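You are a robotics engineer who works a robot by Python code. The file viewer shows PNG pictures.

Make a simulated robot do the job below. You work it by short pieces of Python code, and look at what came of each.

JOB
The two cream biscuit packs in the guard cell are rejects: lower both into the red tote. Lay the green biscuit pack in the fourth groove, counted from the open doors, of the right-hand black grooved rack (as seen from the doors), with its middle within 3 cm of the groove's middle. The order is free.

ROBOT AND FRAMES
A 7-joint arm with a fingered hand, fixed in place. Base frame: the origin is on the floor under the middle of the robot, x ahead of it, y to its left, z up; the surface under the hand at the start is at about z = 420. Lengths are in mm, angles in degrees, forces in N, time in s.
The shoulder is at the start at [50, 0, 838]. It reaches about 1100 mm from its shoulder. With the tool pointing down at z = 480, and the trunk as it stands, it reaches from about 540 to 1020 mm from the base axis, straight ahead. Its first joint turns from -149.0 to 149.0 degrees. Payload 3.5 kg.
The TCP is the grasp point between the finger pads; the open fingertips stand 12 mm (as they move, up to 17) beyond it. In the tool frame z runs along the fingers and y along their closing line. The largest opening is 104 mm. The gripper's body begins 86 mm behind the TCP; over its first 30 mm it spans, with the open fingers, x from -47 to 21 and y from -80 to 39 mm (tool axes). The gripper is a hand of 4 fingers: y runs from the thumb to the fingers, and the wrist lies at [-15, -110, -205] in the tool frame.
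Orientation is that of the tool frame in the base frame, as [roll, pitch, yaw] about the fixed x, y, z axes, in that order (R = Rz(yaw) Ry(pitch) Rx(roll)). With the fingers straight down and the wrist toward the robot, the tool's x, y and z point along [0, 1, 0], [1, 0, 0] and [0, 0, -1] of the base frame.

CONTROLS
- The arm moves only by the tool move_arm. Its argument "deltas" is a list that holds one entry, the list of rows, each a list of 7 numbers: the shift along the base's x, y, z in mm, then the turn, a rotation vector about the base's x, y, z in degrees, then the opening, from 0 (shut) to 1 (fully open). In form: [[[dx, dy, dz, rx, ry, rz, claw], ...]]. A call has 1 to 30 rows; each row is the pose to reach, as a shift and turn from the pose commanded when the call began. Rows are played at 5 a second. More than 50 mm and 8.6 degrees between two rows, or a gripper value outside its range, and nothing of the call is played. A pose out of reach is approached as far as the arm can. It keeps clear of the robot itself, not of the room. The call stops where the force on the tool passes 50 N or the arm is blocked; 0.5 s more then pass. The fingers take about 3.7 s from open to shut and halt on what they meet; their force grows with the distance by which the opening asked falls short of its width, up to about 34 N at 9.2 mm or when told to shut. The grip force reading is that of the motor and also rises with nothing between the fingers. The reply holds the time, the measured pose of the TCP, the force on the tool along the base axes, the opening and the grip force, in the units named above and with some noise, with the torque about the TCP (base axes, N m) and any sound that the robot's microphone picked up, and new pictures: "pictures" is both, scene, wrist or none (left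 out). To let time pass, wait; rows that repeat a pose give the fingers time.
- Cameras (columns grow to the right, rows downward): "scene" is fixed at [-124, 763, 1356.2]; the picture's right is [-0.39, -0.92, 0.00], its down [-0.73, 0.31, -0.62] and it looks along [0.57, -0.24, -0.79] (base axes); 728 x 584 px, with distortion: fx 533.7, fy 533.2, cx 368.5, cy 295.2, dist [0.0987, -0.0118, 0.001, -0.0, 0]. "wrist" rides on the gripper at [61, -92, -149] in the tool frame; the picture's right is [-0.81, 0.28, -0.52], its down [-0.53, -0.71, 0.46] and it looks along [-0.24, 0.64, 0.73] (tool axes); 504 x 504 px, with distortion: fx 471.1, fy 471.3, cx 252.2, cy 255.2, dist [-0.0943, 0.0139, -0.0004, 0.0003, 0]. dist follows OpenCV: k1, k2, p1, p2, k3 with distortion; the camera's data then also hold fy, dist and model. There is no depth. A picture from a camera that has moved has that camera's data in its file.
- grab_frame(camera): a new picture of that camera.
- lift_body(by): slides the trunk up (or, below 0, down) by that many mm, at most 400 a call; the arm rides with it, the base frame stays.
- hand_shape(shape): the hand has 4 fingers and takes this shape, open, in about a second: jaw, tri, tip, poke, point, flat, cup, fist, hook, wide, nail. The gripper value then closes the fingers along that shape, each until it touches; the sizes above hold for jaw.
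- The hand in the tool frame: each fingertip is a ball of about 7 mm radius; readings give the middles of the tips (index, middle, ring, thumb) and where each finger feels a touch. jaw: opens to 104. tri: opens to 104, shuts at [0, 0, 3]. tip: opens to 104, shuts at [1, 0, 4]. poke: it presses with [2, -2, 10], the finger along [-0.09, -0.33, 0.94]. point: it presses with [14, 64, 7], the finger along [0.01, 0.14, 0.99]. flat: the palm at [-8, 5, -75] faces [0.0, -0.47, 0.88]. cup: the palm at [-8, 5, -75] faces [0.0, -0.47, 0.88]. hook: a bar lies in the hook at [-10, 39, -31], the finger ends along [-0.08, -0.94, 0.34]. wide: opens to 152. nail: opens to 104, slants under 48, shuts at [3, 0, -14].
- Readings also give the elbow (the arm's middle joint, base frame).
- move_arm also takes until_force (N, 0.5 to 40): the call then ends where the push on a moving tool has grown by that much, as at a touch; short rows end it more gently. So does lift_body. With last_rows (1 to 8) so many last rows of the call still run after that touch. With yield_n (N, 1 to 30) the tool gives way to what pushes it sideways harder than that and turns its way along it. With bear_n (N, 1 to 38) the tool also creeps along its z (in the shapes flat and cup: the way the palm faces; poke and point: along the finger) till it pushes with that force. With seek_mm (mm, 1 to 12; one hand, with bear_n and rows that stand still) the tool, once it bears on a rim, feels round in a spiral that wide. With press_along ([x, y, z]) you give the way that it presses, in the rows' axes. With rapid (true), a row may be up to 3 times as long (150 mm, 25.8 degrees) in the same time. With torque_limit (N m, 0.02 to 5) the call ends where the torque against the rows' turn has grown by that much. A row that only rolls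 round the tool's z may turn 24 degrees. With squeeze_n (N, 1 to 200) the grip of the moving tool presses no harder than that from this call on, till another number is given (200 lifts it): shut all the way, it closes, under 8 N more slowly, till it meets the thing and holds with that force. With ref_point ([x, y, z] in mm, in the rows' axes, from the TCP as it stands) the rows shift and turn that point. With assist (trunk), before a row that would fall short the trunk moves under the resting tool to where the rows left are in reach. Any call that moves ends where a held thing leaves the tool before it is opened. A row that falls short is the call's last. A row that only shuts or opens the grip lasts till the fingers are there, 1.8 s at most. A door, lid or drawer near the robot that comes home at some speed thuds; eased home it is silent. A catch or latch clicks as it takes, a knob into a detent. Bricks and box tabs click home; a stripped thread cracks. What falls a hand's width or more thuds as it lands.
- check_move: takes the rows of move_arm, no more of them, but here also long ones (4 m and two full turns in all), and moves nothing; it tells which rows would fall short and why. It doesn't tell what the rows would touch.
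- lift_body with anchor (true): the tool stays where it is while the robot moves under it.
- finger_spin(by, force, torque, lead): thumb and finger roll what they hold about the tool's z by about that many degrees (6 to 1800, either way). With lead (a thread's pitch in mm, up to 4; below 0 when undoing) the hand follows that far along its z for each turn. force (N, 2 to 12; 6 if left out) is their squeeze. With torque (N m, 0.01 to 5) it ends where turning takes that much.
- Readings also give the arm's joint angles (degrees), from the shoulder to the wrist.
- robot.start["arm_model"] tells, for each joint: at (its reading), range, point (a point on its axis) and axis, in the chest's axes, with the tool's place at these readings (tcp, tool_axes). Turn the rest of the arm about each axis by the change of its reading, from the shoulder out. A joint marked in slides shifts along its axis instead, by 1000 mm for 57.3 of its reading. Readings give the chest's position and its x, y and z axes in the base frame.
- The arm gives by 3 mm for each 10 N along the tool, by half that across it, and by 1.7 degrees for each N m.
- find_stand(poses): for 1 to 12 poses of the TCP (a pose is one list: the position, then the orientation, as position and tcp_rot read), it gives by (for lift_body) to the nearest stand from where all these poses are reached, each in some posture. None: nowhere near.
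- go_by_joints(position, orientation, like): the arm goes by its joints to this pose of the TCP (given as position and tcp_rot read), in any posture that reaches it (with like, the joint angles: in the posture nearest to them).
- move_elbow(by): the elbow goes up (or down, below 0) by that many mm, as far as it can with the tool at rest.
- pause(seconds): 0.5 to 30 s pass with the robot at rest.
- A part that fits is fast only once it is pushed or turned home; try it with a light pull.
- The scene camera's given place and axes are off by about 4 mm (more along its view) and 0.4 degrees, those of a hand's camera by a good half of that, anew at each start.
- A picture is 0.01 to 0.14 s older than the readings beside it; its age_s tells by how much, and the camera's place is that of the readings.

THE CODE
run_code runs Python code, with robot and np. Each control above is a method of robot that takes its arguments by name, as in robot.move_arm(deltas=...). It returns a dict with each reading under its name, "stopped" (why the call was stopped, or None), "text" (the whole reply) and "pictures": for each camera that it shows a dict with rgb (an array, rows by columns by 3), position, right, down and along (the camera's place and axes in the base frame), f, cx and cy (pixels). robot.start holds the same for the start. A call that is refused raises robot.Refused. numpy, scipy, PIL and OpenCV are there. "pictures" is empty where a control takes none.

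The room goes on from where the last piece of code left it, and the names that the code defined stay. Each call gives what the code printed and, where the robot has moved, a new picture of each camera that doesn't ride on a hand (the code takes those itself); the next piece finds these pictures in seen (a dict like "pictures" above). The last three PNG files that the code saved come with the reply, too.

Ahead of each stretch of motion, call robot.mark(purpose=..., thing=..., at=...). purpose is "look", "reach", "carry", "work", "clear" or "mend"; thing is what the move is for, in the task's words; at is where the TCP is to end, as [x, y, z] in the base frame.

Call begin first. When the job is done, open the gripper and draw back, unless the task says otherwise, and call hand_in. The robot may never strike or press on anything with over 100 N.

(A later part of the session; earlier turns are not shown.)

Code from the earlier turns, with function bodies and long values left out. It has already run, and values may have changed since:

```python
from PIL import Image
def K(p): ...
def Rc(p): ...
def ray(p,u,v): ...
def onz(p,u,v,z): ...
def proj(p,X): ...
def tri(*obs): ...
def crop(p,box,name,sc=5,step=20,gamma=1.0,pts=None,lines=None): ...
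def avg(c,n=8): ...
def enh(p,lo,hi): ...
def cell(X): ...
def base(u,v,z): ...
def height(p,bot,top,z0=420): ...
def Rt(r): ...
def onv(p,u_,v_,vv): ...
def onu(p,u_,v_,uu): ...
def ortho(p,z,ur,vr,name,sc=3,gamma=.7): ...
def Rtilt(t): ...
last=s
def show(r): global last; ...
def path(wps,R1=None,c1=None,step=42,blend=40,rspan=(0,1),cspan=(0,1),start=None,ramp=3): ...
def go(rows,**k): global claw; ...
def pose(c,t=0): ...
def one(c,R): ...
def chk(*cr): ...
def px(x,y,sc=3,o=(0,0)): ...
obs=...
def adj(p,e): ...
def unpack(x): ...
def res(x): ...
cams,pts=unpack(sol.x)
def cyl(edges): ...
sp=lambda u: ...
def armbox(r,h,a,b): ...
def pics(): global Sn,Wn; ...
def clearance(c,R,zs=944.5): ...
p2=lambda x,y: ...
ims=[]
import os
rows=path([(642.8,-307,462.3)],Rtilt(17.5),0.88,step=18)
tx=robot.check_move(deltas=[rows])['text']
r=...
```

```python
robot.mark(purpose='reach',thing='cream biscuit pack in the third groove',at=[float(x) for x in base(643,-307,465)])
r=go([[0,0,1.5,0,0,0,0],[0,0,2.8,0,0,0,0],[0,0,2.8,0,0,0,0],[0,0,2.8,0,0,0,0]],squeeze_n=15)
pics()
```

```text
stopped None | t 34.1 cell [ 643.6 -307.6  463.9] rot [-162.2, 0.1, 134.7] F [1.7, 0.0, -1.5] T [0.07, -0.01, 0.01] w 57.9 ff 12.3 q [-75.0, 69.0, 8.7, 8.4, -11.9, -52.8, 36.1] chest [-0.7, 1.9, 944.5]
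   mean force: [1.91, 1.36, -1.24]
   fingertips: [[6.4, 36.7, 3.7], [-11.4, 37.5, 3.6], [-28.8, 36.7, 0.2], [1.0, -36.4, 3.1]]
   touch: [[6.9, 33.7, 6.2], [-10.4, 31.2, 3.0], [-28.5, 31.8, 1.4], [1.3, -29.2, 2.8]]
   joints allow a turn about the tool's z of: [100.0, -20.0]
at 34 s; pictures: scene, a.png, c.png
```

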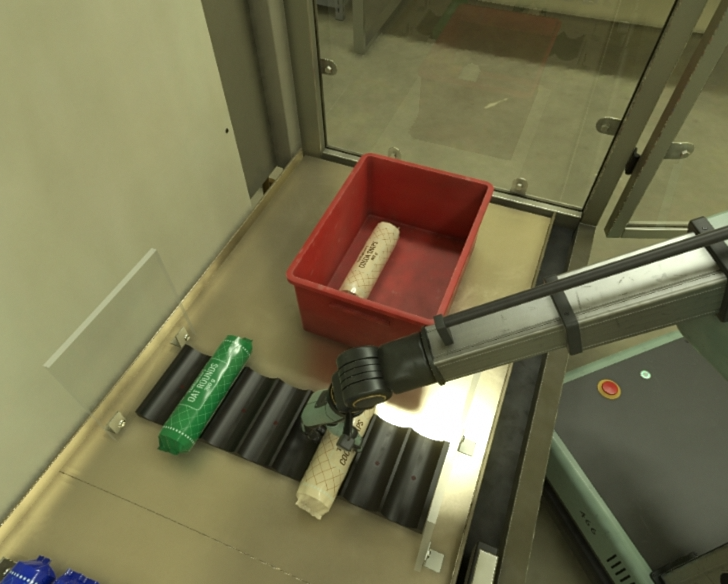

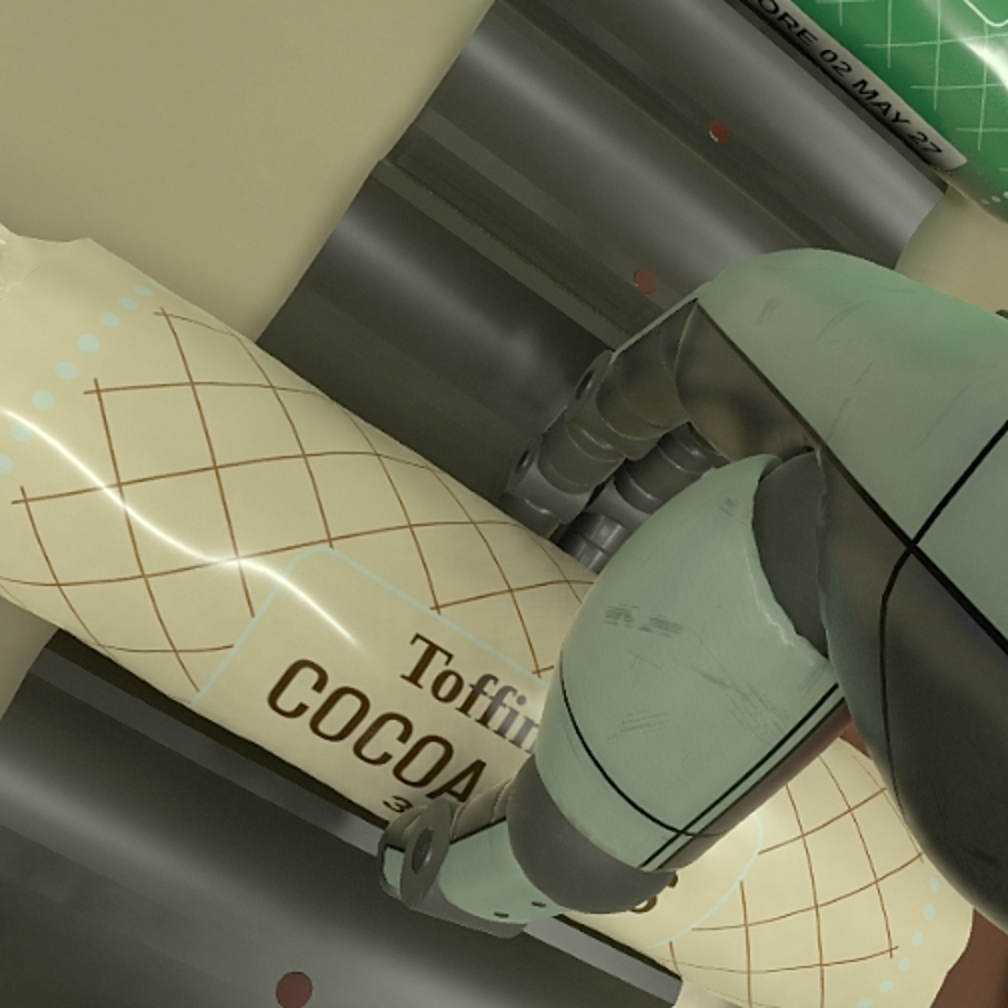

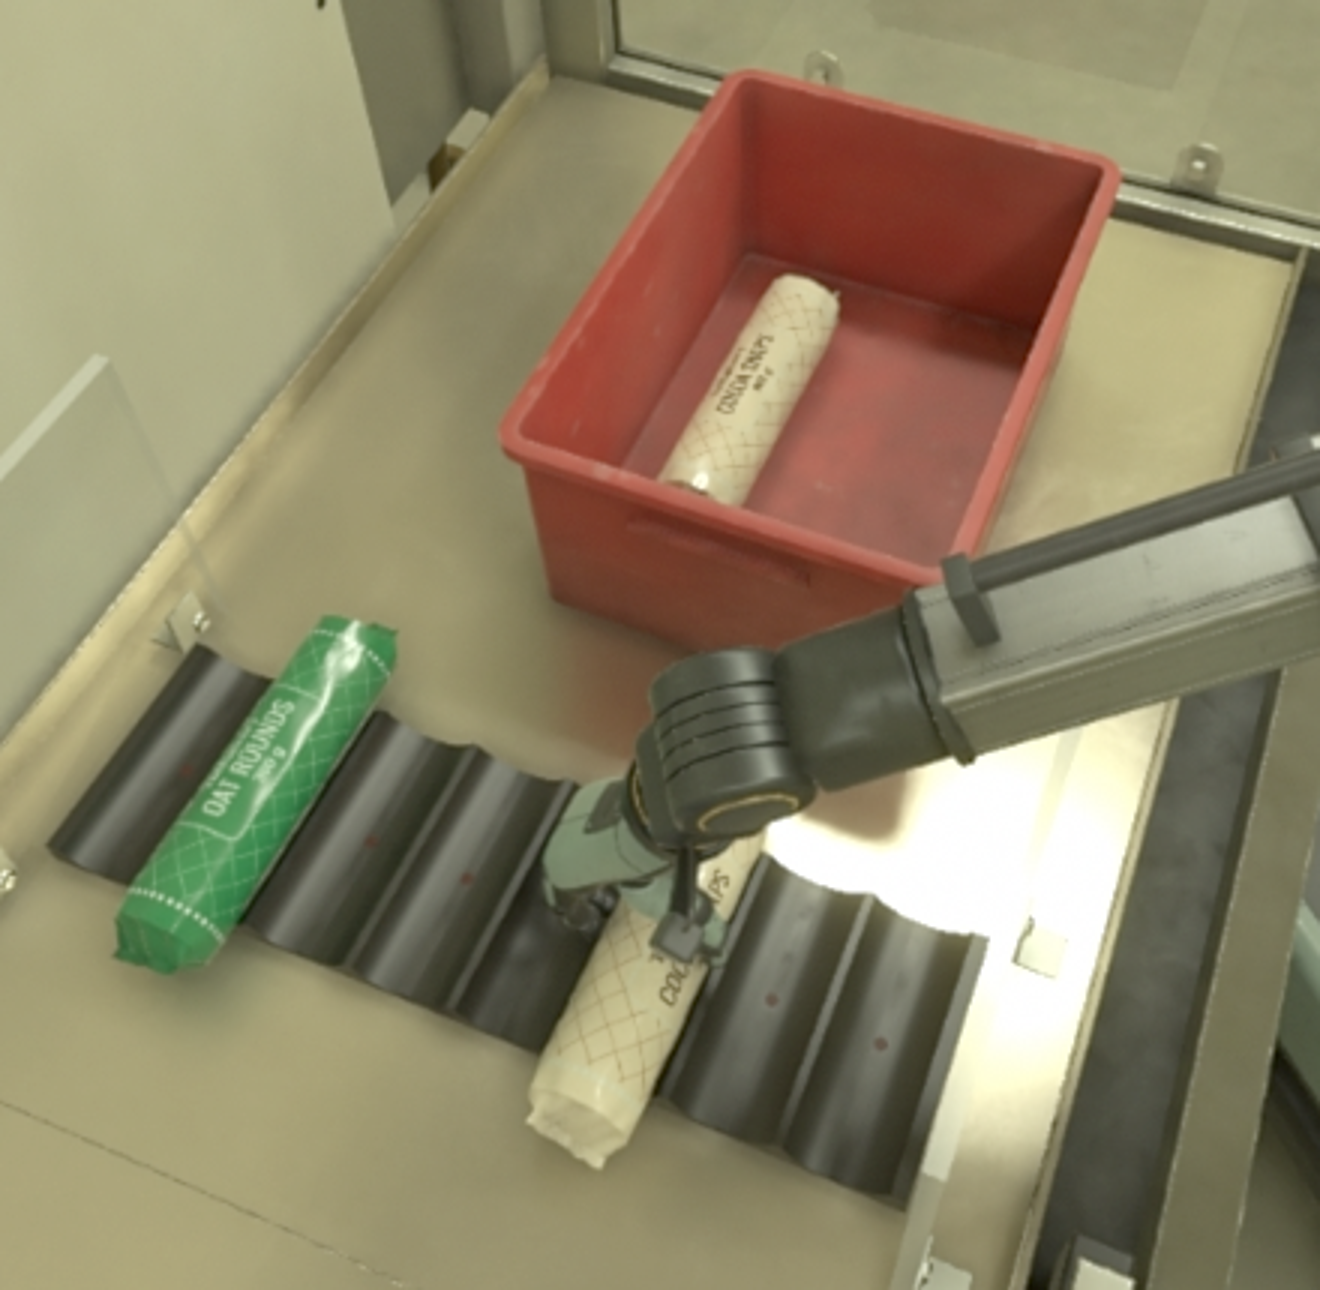

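```python
robot.mark(purpose='carry',thing='second cream biscuit pack into the red tote',at=[float(x) for x in base(645,92,457)])
r=go([[0,0,d,0,0,0,0] for d in (3,8,16,24)])
pics()
print('first pack',cell(onz(Sn,*px(805,295,3,(120,130)),452)),cell(onz(Sn,*px(708,480,3,(120,130)),452)))
```

```text
stopped None | t 35.3 cell [ 642.7 -308.9  487.7] rot [-161.9, 0.0, 134.6] F [0.2, -0.1, -3.0] T [-0.03, -0.04, 0.02] w 56.4 ff 15.4 q [-75.0, 70.9, 8.5, 8.2, -11.5, -54.8, 35.7] chest [-0.8, 1.9, 944.5]
   fingertips: [[6.2, 36.0, 4.6], [-11.5, 37.0, 2.7], [-27.3, 36.7, -0.1], [0.0, -36.3, 3.0]]
   touch: [[6.8, 30.5, 4.4], [-11.4, 30.8, 2.6], [-26.7, 31.1, 1.8], [-0.4, -31.6, 2.5]]
   joints allow a turn about the tool's z of: [110.0, -140.0]
first pack [753.9 220.4 452. ] [751.7  19.9 452. ]
at 35 s; pictures: scene, a.png, c.png
```

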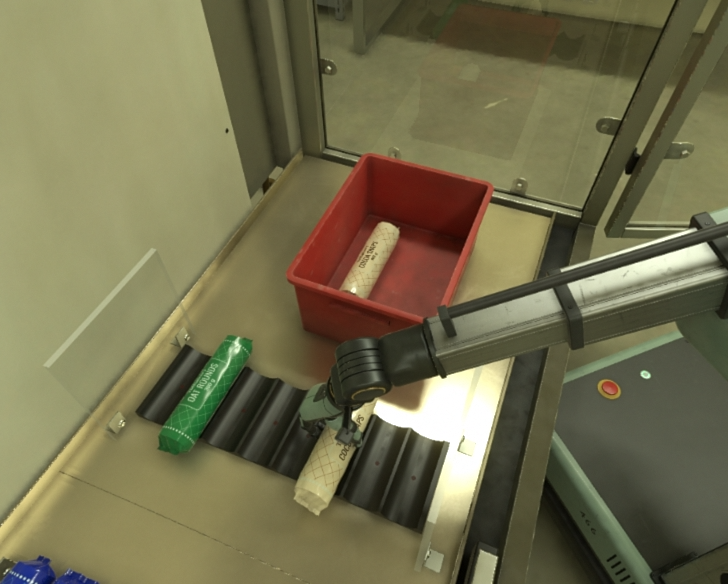

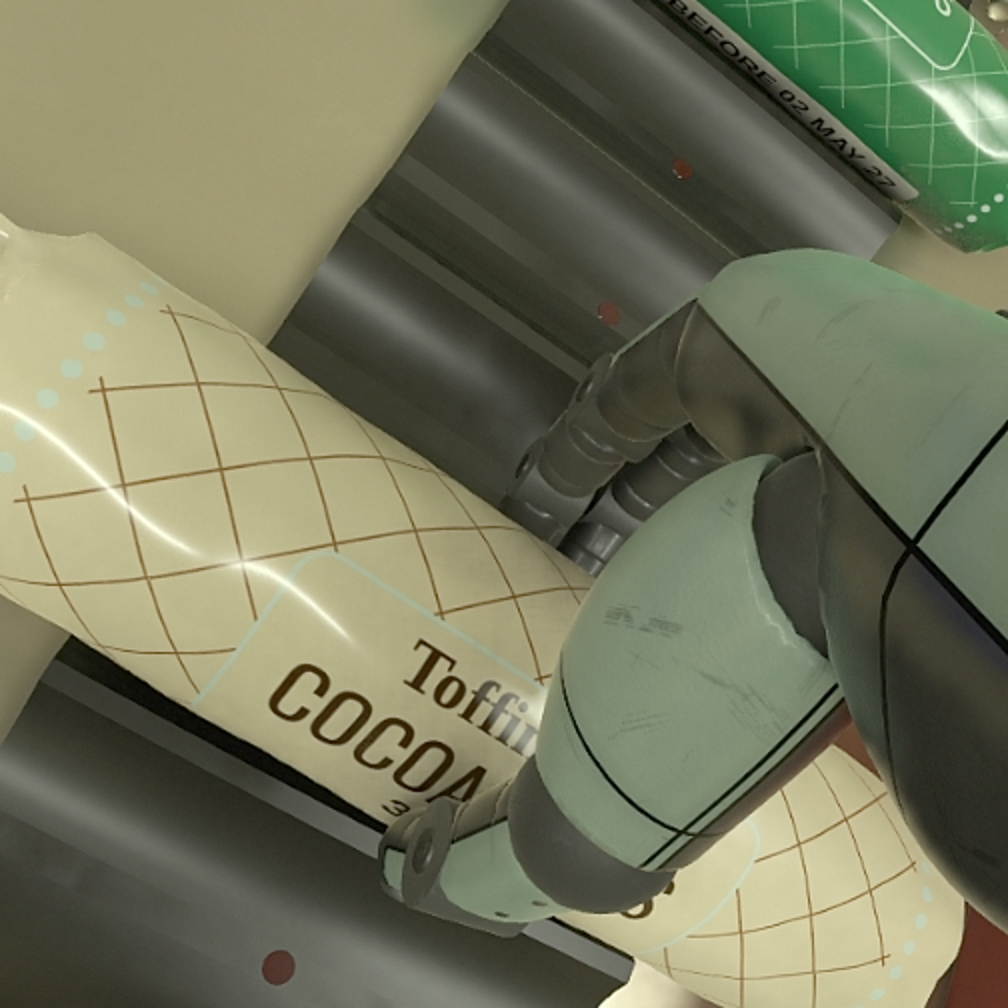

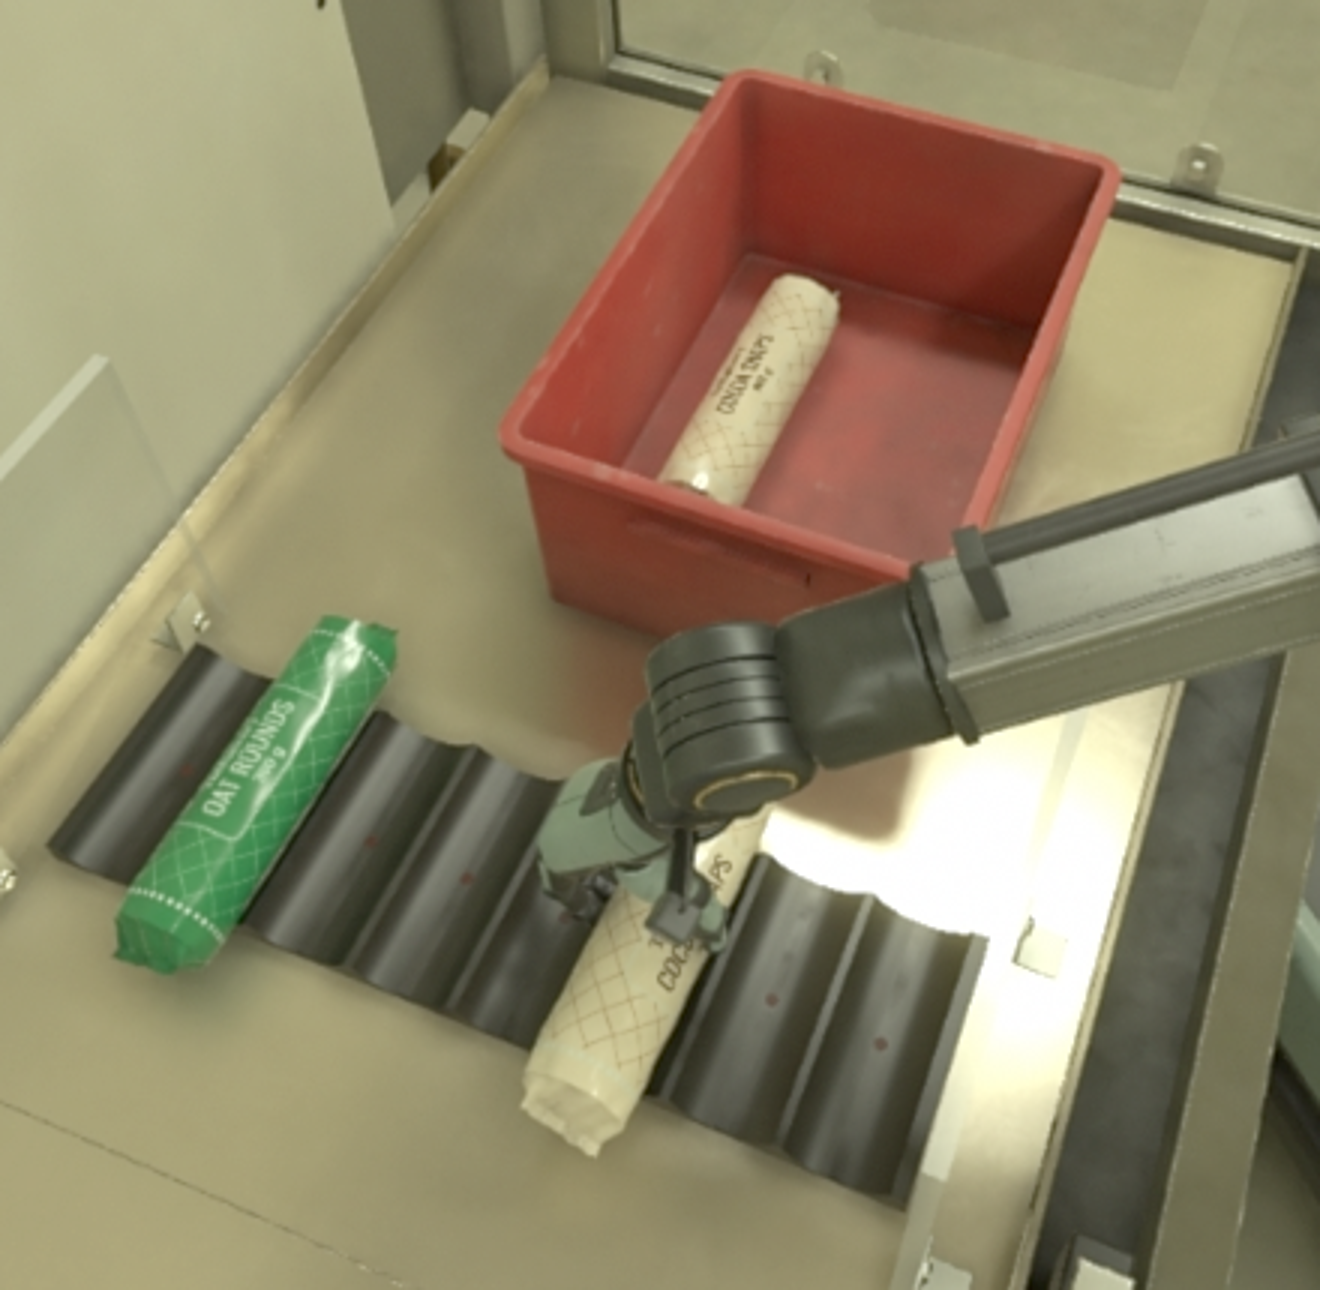

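```python
rows=path([(643,-306,695),(640,92,695),(640,92,474)],Rtilt(18),0,step=38,blend=80,ramp=4)
tx=robot.check_move(deltas=[rows+[one((640,92,450),Rtilt(18))]])['text']; print(len(rows),tx)
assert 'would fall short' not in tx
robot.mark(purpose='carry',thing='second cream biscuit pack into the red tote',at=[float(x) for x in base(640,92,457)])
r=go(rows)
if not r['stopped'] and 52<r['width']<60:
    r=go([[0,0,-d,0,0,0,0] for d in (4,8,11,14,17,20,23,26)],until_force=3)
pics()
```

```text
24 every row is in reach
fingertips at the last pose, as now bent (base frame): [[538.0, 414.0, 436.0], [551.0, 403.0, 436.0], [563.0, 392.0, 439.0], [495.0, 362.0, 459.0]]
stopped None | t 40.4 cell [639.3  92.6 472.6] rot [-162.1, -0.1, 135.1] F [-0.1, -0.3, -2.7] T [0.05, 0.03, 0.01] w 55.3 ff 14.8 q [-37.4, 67.0, 6.3, 6.1, 3.4, -48.1, -9.6] chest [-0.3, 1.5, 944.5]
   fingertips: [[6.2, 36.0, 4.6], [-10.6, 37.5, 4.5], [-27.3, 36.7, -0.1], [1.4, -36.1, 2.7]]
   touch: [[6.7, 31.9, 4.0], [-10.6, 30.4, 4.3], [-26.7, 30.6, 1.0], [0.9, -30.9, 3.9]]
   joints allow a turn about the tool's z of: [140.0, -130.0]
stopped stopped in row 6: the force on the tool changed by as much as was asked; the commanded pose now lies on the row's line, as far along as the tool got | t 42.2 cell [639.9  91.3 460.6] rot [-162.0, 0.1, 135.2] F [-0.9, 0.7, -1.9] T [-0.02, -0.05, 0.0] w 55.6 ff 15.3 q [-37.6, 66.0, 6.5, 6.2, 3.3, -47.1, -9.4] chest [-0.3, 1.5, 944.4]
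   fingertips: [[6.2, 35.4, 4.1], [-10.8, 37.2, 2.9], [-27.3, 34.9, 0.3], [-0.1, -36.9, 3.4]]
   touch: [[5.8, 31.5, 4.0], [-11.4, 30.4, 2.8], [-26.4, 31.2, 0.6], [-0.4, -31.7, 3.2]]
   joints allow a turn about the tool's z of: [70.0, -130.0]
   stopped in row 6: the force on the tool changed by as much as was asked; the commanded pose now lies on the row's line, as far along as the tool got
at 42 s; pictures: scene, a.png, c.png
```

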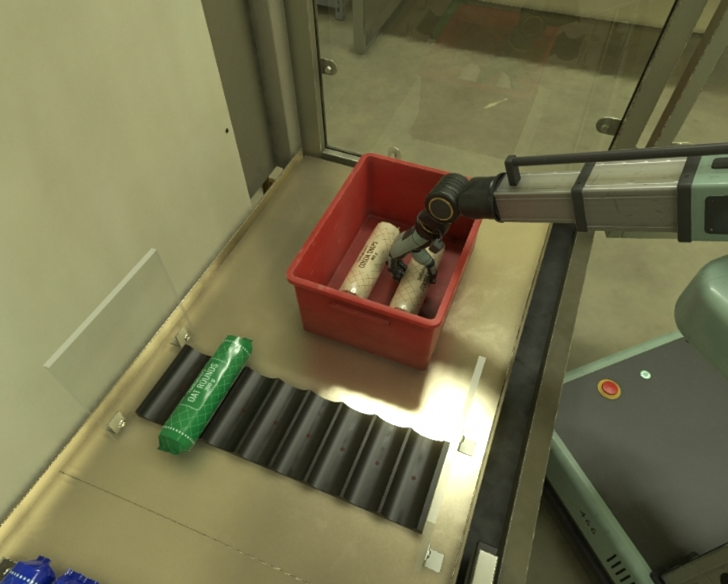

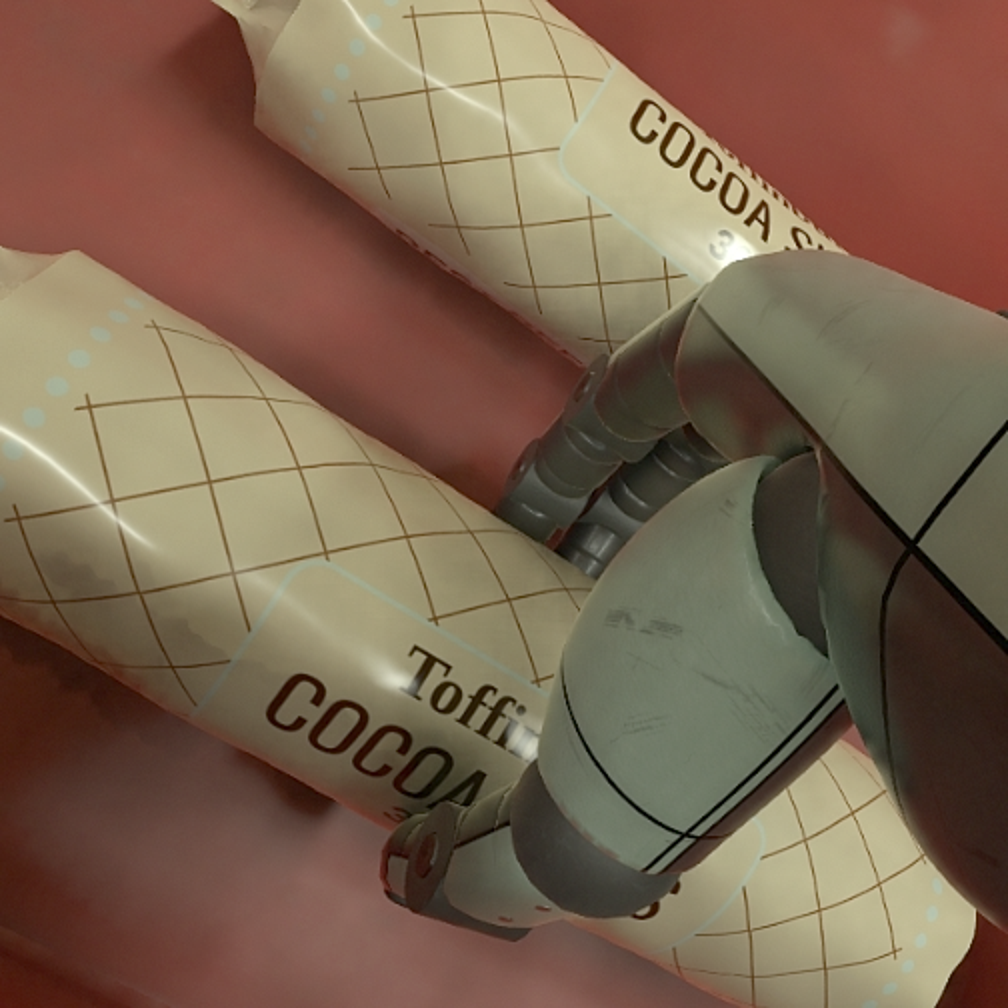

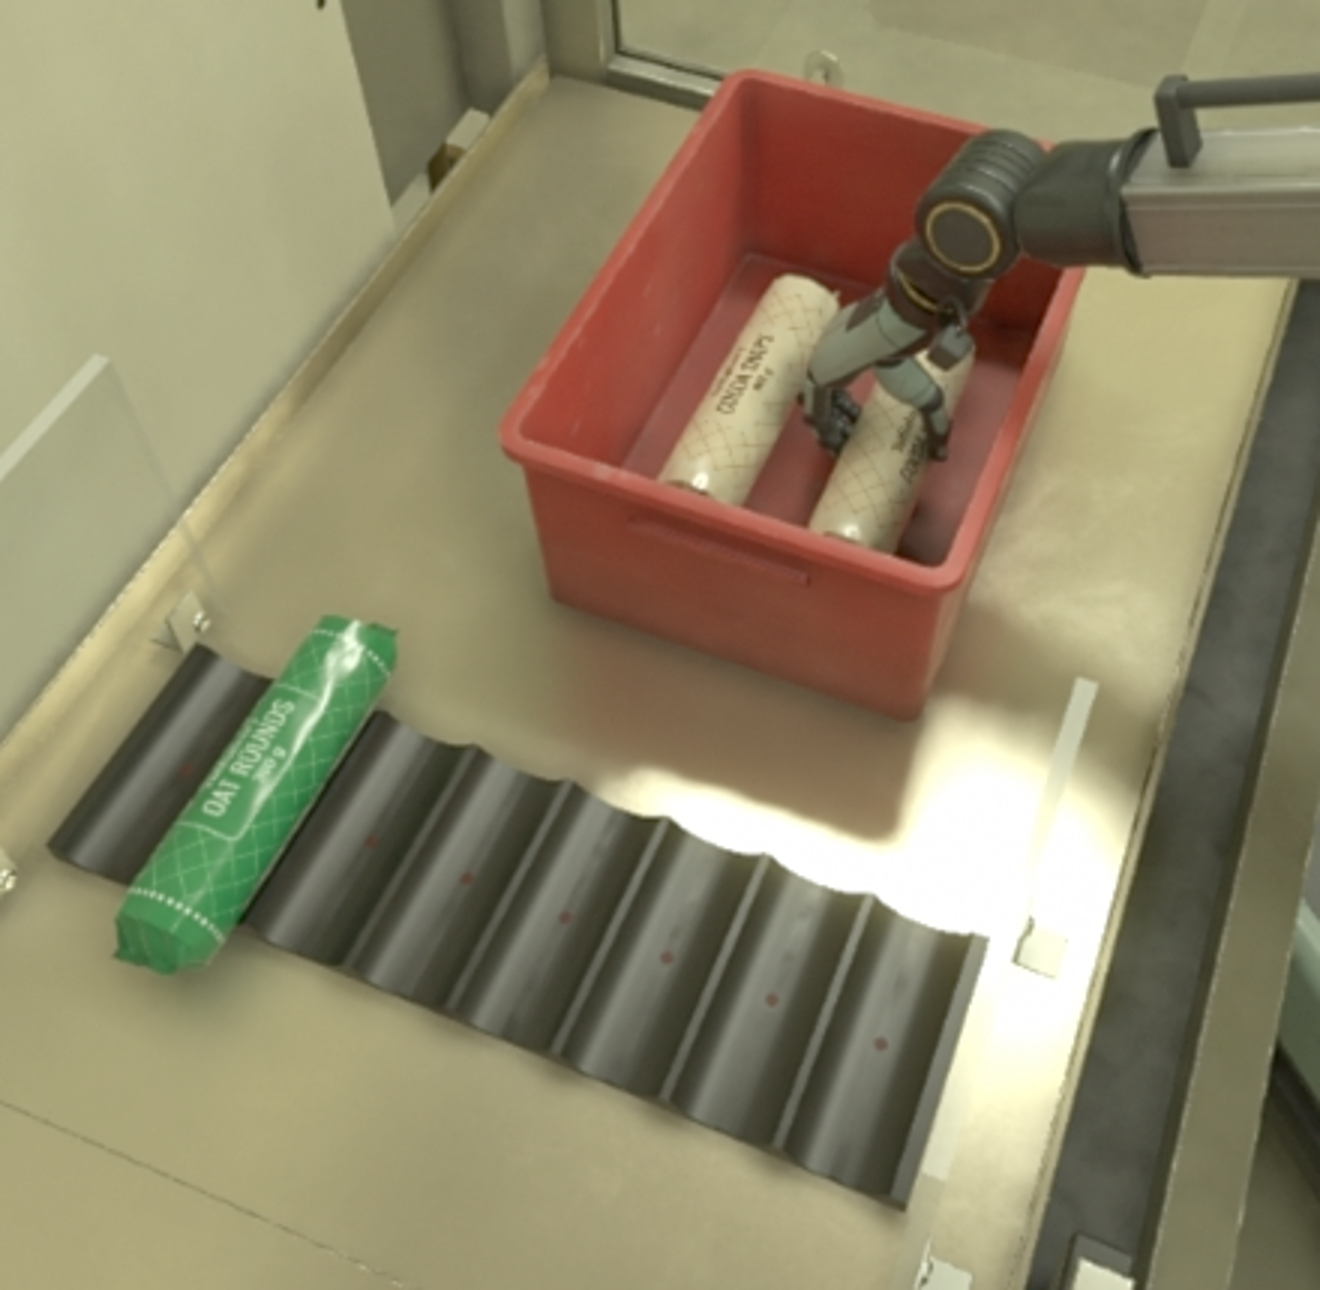

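```python
robot.mark(purpose='clear',thing='second cream biscuit pack in the red tote',at=[float(x) for x in base(640,92,460)])
r=go([[0,0,0,0,0,0,.76]])
rows=path([(660,92,670),(905,-308,670),(909.5,-308,461)],Rtilt(0),0.88,step=45,blend=80,rspan=(.2,.7),cspan=(.25,.6),ramp=4)
print(np.array([cell(np.array(last['position'])+r_[:3]) for r_ in rows]).round())
tx=robot.check_move(deltas=[rows])['text']; print(len(rows),tx)
assert 'would fall short' not in tx and r['width']>70
robot.mark(purpose='reach',thing='green biscuit pack',at=[float(x) for x in base(909.5,-308,461)])
r=go(rows)
pics()
```

```text
stopped None | t 43.5 cell [640.5  92.2 461.5] rot [-162.2, 0.0, 135.1] F [0.2, -0.1, -0.4] T [0.0, 0.0, -0.02] w 79.7 ff 0.1 q [-37.5, 66.0, 6.5, 6.2, 3.5, -47.1, -9.6] chest [-0.4, 1.4, 944.5]
   mean force: [-0.14, 0.17, -0.67]
   fingertips: [[5.6, 46.3, 4.5], [-11.2, 47.1, 3.4], [-28.1, 47.3, 0.4], [0.1, -47.9, 2.5]]
   joints allow a turn about the tool's z of: [70.0, -130.0]
[[ 641.   92.  471.]
 [ 643.   92.  491.]
 [ 646.   92.  521.]
 [ 650.   92.  561.]
 [ 654.   91.  606.]
 [ 666.   78.  646.]
 [ 688.   46.  667.]
 [ 712.    8.  670.]
 [ 735.  -31.  670.]
 [ 759.  -69.  670.]
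 [ 782. -107.  670.]
 [ 806. -146.  670.]
 [ 829. -184.  670.]
 [ 852. -222.  670.]
 [ 876. -260.  668.]
 [ 896. -293.  647.]
 [ 906. -307.  606.]
 [ 907. -308.  561.]
 [ 908. -308.  521.]
 [ 909. -308.  491.]
 [ 909. -308.  471.]
 [ 910. -308.  461.]]
22 would fall short: row 22 (row 22: joint 3, 4 at its end (1 is at the shoulder); short by 6.0 mm and 0.0 degrees; the last pose is in reach with the trunk moved by -50.0 mm; with assist the robot looks for a place from which the rows are in reach)
fingertips at the last pose, as now bent (base frame): [[456.0, 897.0, 456.0], [468.0, 885.0, 457.0], [480.0, 873.0, 460.0], [393.0, 826.0, 457.0]]
Traceback (most recent call last):
  File "code21", line 7, in <module>
    assert 'would fall short' not in tx and r['width']>70
           ^^^^^^^^^^^^^^^^^^^^^^^^^^^^^^^^^^^^^^^^^^^^^^
AssertionError
at 44 s; pictures: scene
```

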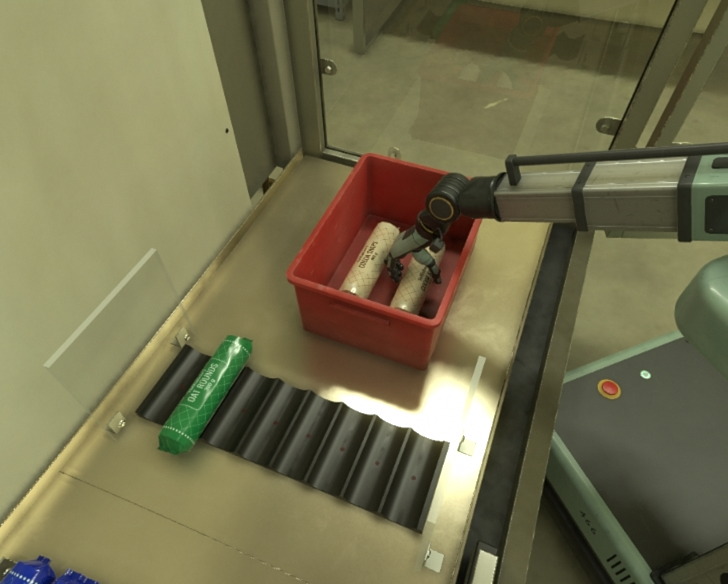

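```python
print(clearance((909,-308,461),Rtilt(-5)))
rows=path([(660,92,670),(905,-308,670),(909,-308,461)],Rtilt(-5),0.88,step=45,blend=80,rspan=(.2,.7),cspan=(.25,.6),ramp=4)
tx=robot.check_move(deltas=[rows])['text']; print(len(rows),tx)
assert 'would fall short' not in tx
robot.mark(purpose='reach',thing='green biscuit pack',at=[float(x) for x in base(909,-308,461)])
r=go(rows)
if not r['stopped'] and np.linalg.norm(r['ft_force'])<4 and np.linalg.norm(cell(r['position'])-[909,-308,461])<4 and abs(r['position'][2]-460.5)<2:
    r=go([[0,0,0,0,0,0,0]],squeeze_n=15)
pics()
```

```text
(np.float64(49.6), 'pitch', np.float64(19.6), 'len', 864)
22 every row is in reach
fingertips at the last pose, as now bent (base frame): [[455.0, 896.0, 460.0], [468.0, 885.0, 461.0], [480.0, 873.0, 464.0], [393.0, 826.0, 452.0]]
stopped None | t 48.4 cell [ 909.1 -305.5  459.3] rot [175.0, 0.1, 134.9] F [0.4, 0.7, -0.1] T [0.0, -0.03, 0.0] w 91.2 ff 0.0 q [-68.5, 70.5, 13.4, 13.2, -28.3, -34.4, 41.9] chest [-0.6, 2.0, 944.5]
   fingertips: [[6.0, 52.6, 4.3], [-10.6, 53.1, 4.0], [-27.3, 53.6, -0.3], [-1.3, -52.6, 2.7]]
   joints allow a turn about the tool's z of: [10.0, -40.0]
stopped None | t 50.8 cell [ 909.2 -305.7  459.4] rot [175.0, 0.1, 135.0] F [-0.9, 0.9, -0.6] T [-0.04, 0.0, 0.11] w 56.1 ff 15.0 q [-68.5, 70.5, 13.4, 13.2, -28.2, -34.4, 41.7] chest [-0.6, 2.0, 944.5]
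   mean force: [0.04, 0.22, 0.1]
   fingertips: [[6.1, 34.2, 4.1], [-10.6, 34.3, 3.3], [-28.5, 34.3, -1.0], [-0.4, -37.9, 2.4]]
   touch: [[6.2, 30.0, 4.4], [-10.3, 30.1, 3.6], [-28.8, 30.3, -0.3], [0.0, -33.1, 2.4]]
   joints allow a turn about the tool's z of: [10.0, -40.0]
at 51 s; pictures: scene, a.png, c.png
```

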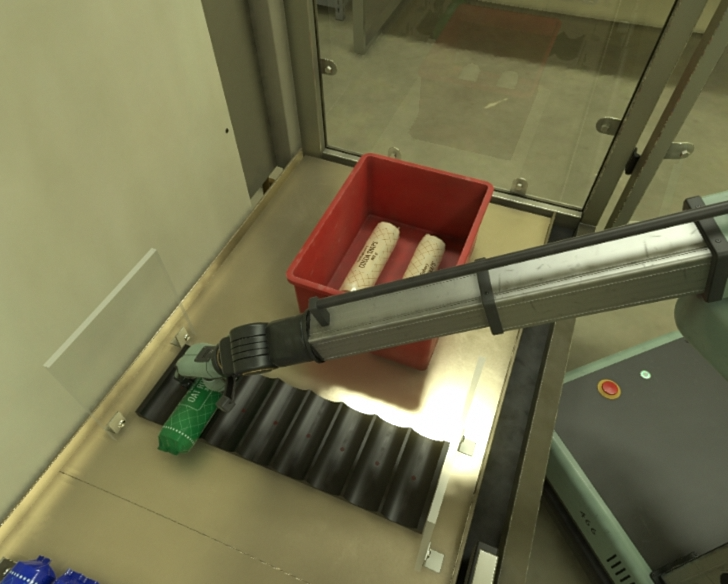

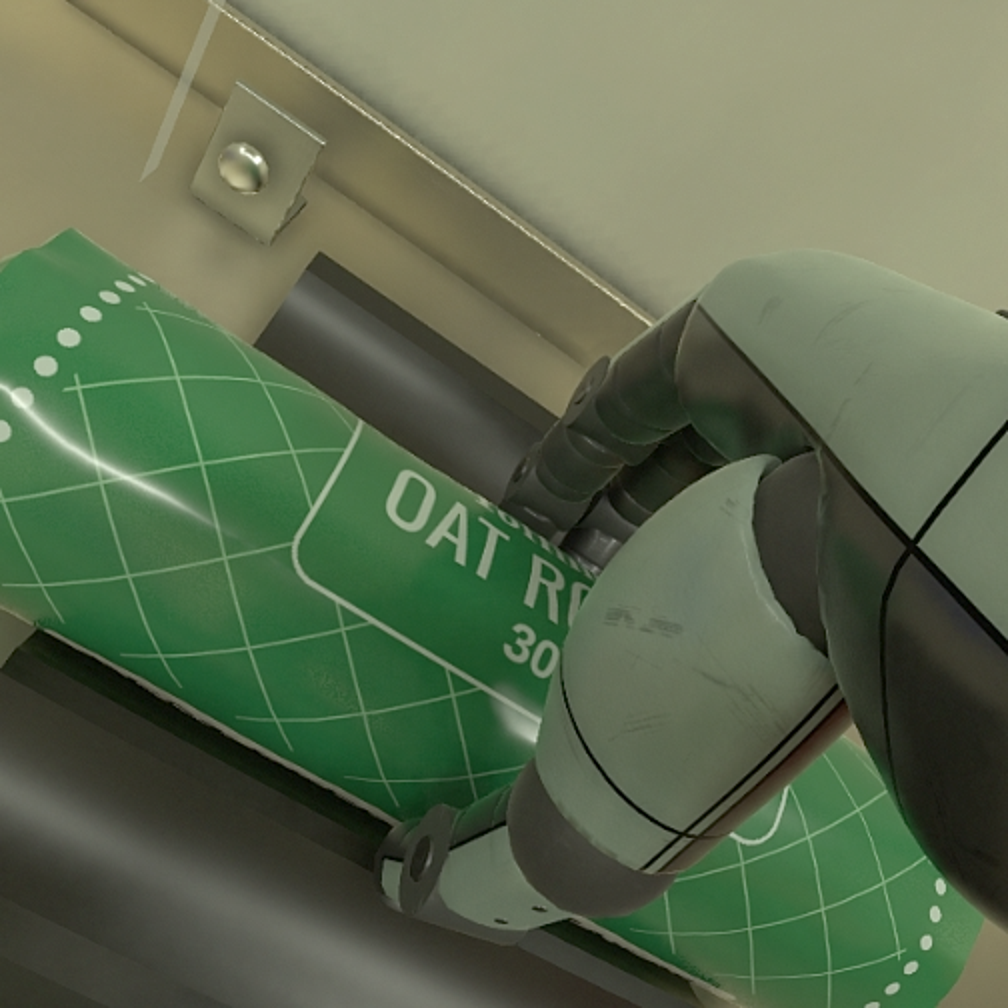

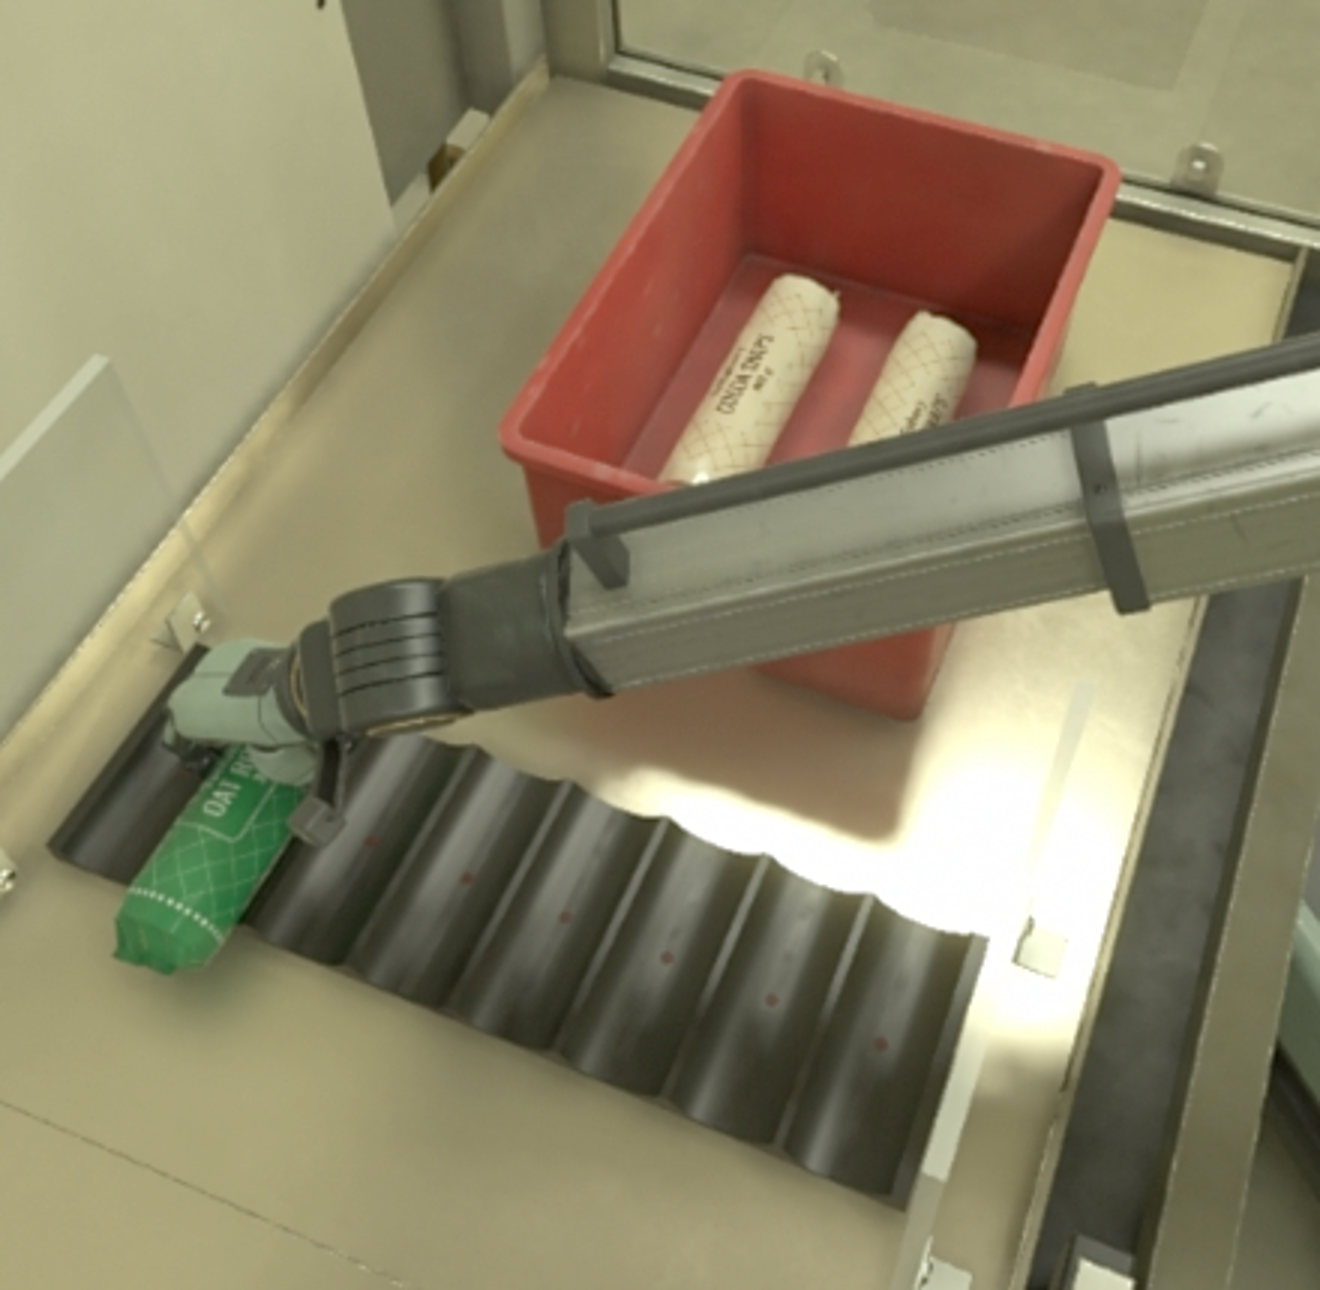

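```python
rows=path([(907,-305.7,520),(708.5,-305.5,520),(708.5,-305.5,471)],Rtilt(11),0,step=30,blend=35,ramp=3,rspan=(.2,.8))
print(np.array([cell(np.array(last['position'])+r_[:3]) for r_ in rows]).round(), clearance((708.5,-305.5,457),Rtilt(11)))
tx=robot.check_move(deltas=[rows+[one((708.5,-305.5,455),Rtilt(11))]])['text']; print(len(rows),tx)
assert 'would fall short' not in tx
robot.mark(purpose='carry',thing='green biscuit pack into the fourth groove',at=[float(x) for x in base(708.5,-305.5,459)])
r=go(rows)
if not r['stopped'] and 52<r['width']<60:
    e=base(708.5,-305.5,0)-np.array(r['position']); z0=r['position'][2]
    r=go([[float(e[0]),float(e[1]),float(z-z0),0,0,0,0] for z in (467,464,461,459,457,455,453)],until_force=3)
pics()
```

```text
[[ 909. -306.  468.]
 [ 908. -306.  485.]
 [ 900. -306.  509.]
 [ 874. -306.  520.]
 [ 844. -306.  520.]
 [ 814. -306.  520.]
 [ 784. -306.  520.]
 [ 754. -306.  520.]
 [ 725. -306.  516.]
 [ 710. -306.  497.]
 [ 708. -306.  480.]
 [ 708. -306.  471.]] (np.float64(35.5), 'pitch', np.float64(21.2), 'len', 735)
12 every row is in reach
fingertips at the last pose, as now bent (base frame): [[304.0, 745.0, 445.0], [316.0, 733.0, 445.0], [329.0, 722.0, 449.0], [258.0, 691.0, 460.0]]
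stopped None | t 53.8 cell [ 707.5 -306.9  471.6] rot [-169.2, 0.1, 134.8] F [-0.1, 0.0, -3.4] T [-0.01, 0.01, -0.02] w 55.4 ff 15.4 q [-73.4, 70.0, 9.5, 9.3, -16.5, -47.8, 37.3] chest [-0.7, 2.0, 944.5]
   fingertips: [[7.0, 34.1, 3.9], [-10.7, 35.1, 3.9], [-26.4, 35.4, 0.3], [-1.2, -37.7, 2.7]]
   touch: [[6.2, 29.1, 3.9], [-11.1, 29.3, 4.0], [-27.1, 29.7, 1.1], [-1.1, -32.8, 2.6]]
   joints allow a turn about the tool's z of: [90.0, -120.0]
stopped stopped in row 5: the force on the tool changed by as much as was asked; the commanded pose now lies on the row's line, as far along as the tool got | t 55.3 cell [ 708.6 -305.9  459.5] rot [-169.2, 0.1, 134.8] F [0.2, -0.1, -2.3] T [-0.03, 0.01, 0.0] w 55.8 ff 15.4 q [-73.3, 69.2, 9.6, 9.5, -16.8, -47.0, 37.6] chest [-0.7, 2.0, 944.4]
   fingertips: [[7.0, 34.1, 3.9], [-10.9, 34.4, 3.7], [-26.4, 35.4, 0.3], [0.0, -37.4, 3.0]]
   touch: [[6.8, 28.9, 3.9], [-10.7, 29.7, 2.9], [-26.9, 29.7, 1.4], [-0.2, -32.6, 3.2]]
   joints allow a turn about the tool's z of: [80.0, -120.0]
   stopped in row 5: the force on the tool changed by as much as was asked; the commanded pose now lies on the row's line, as far along as the tool got
at 55 s; pictures: scene, a.png, c.png
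```

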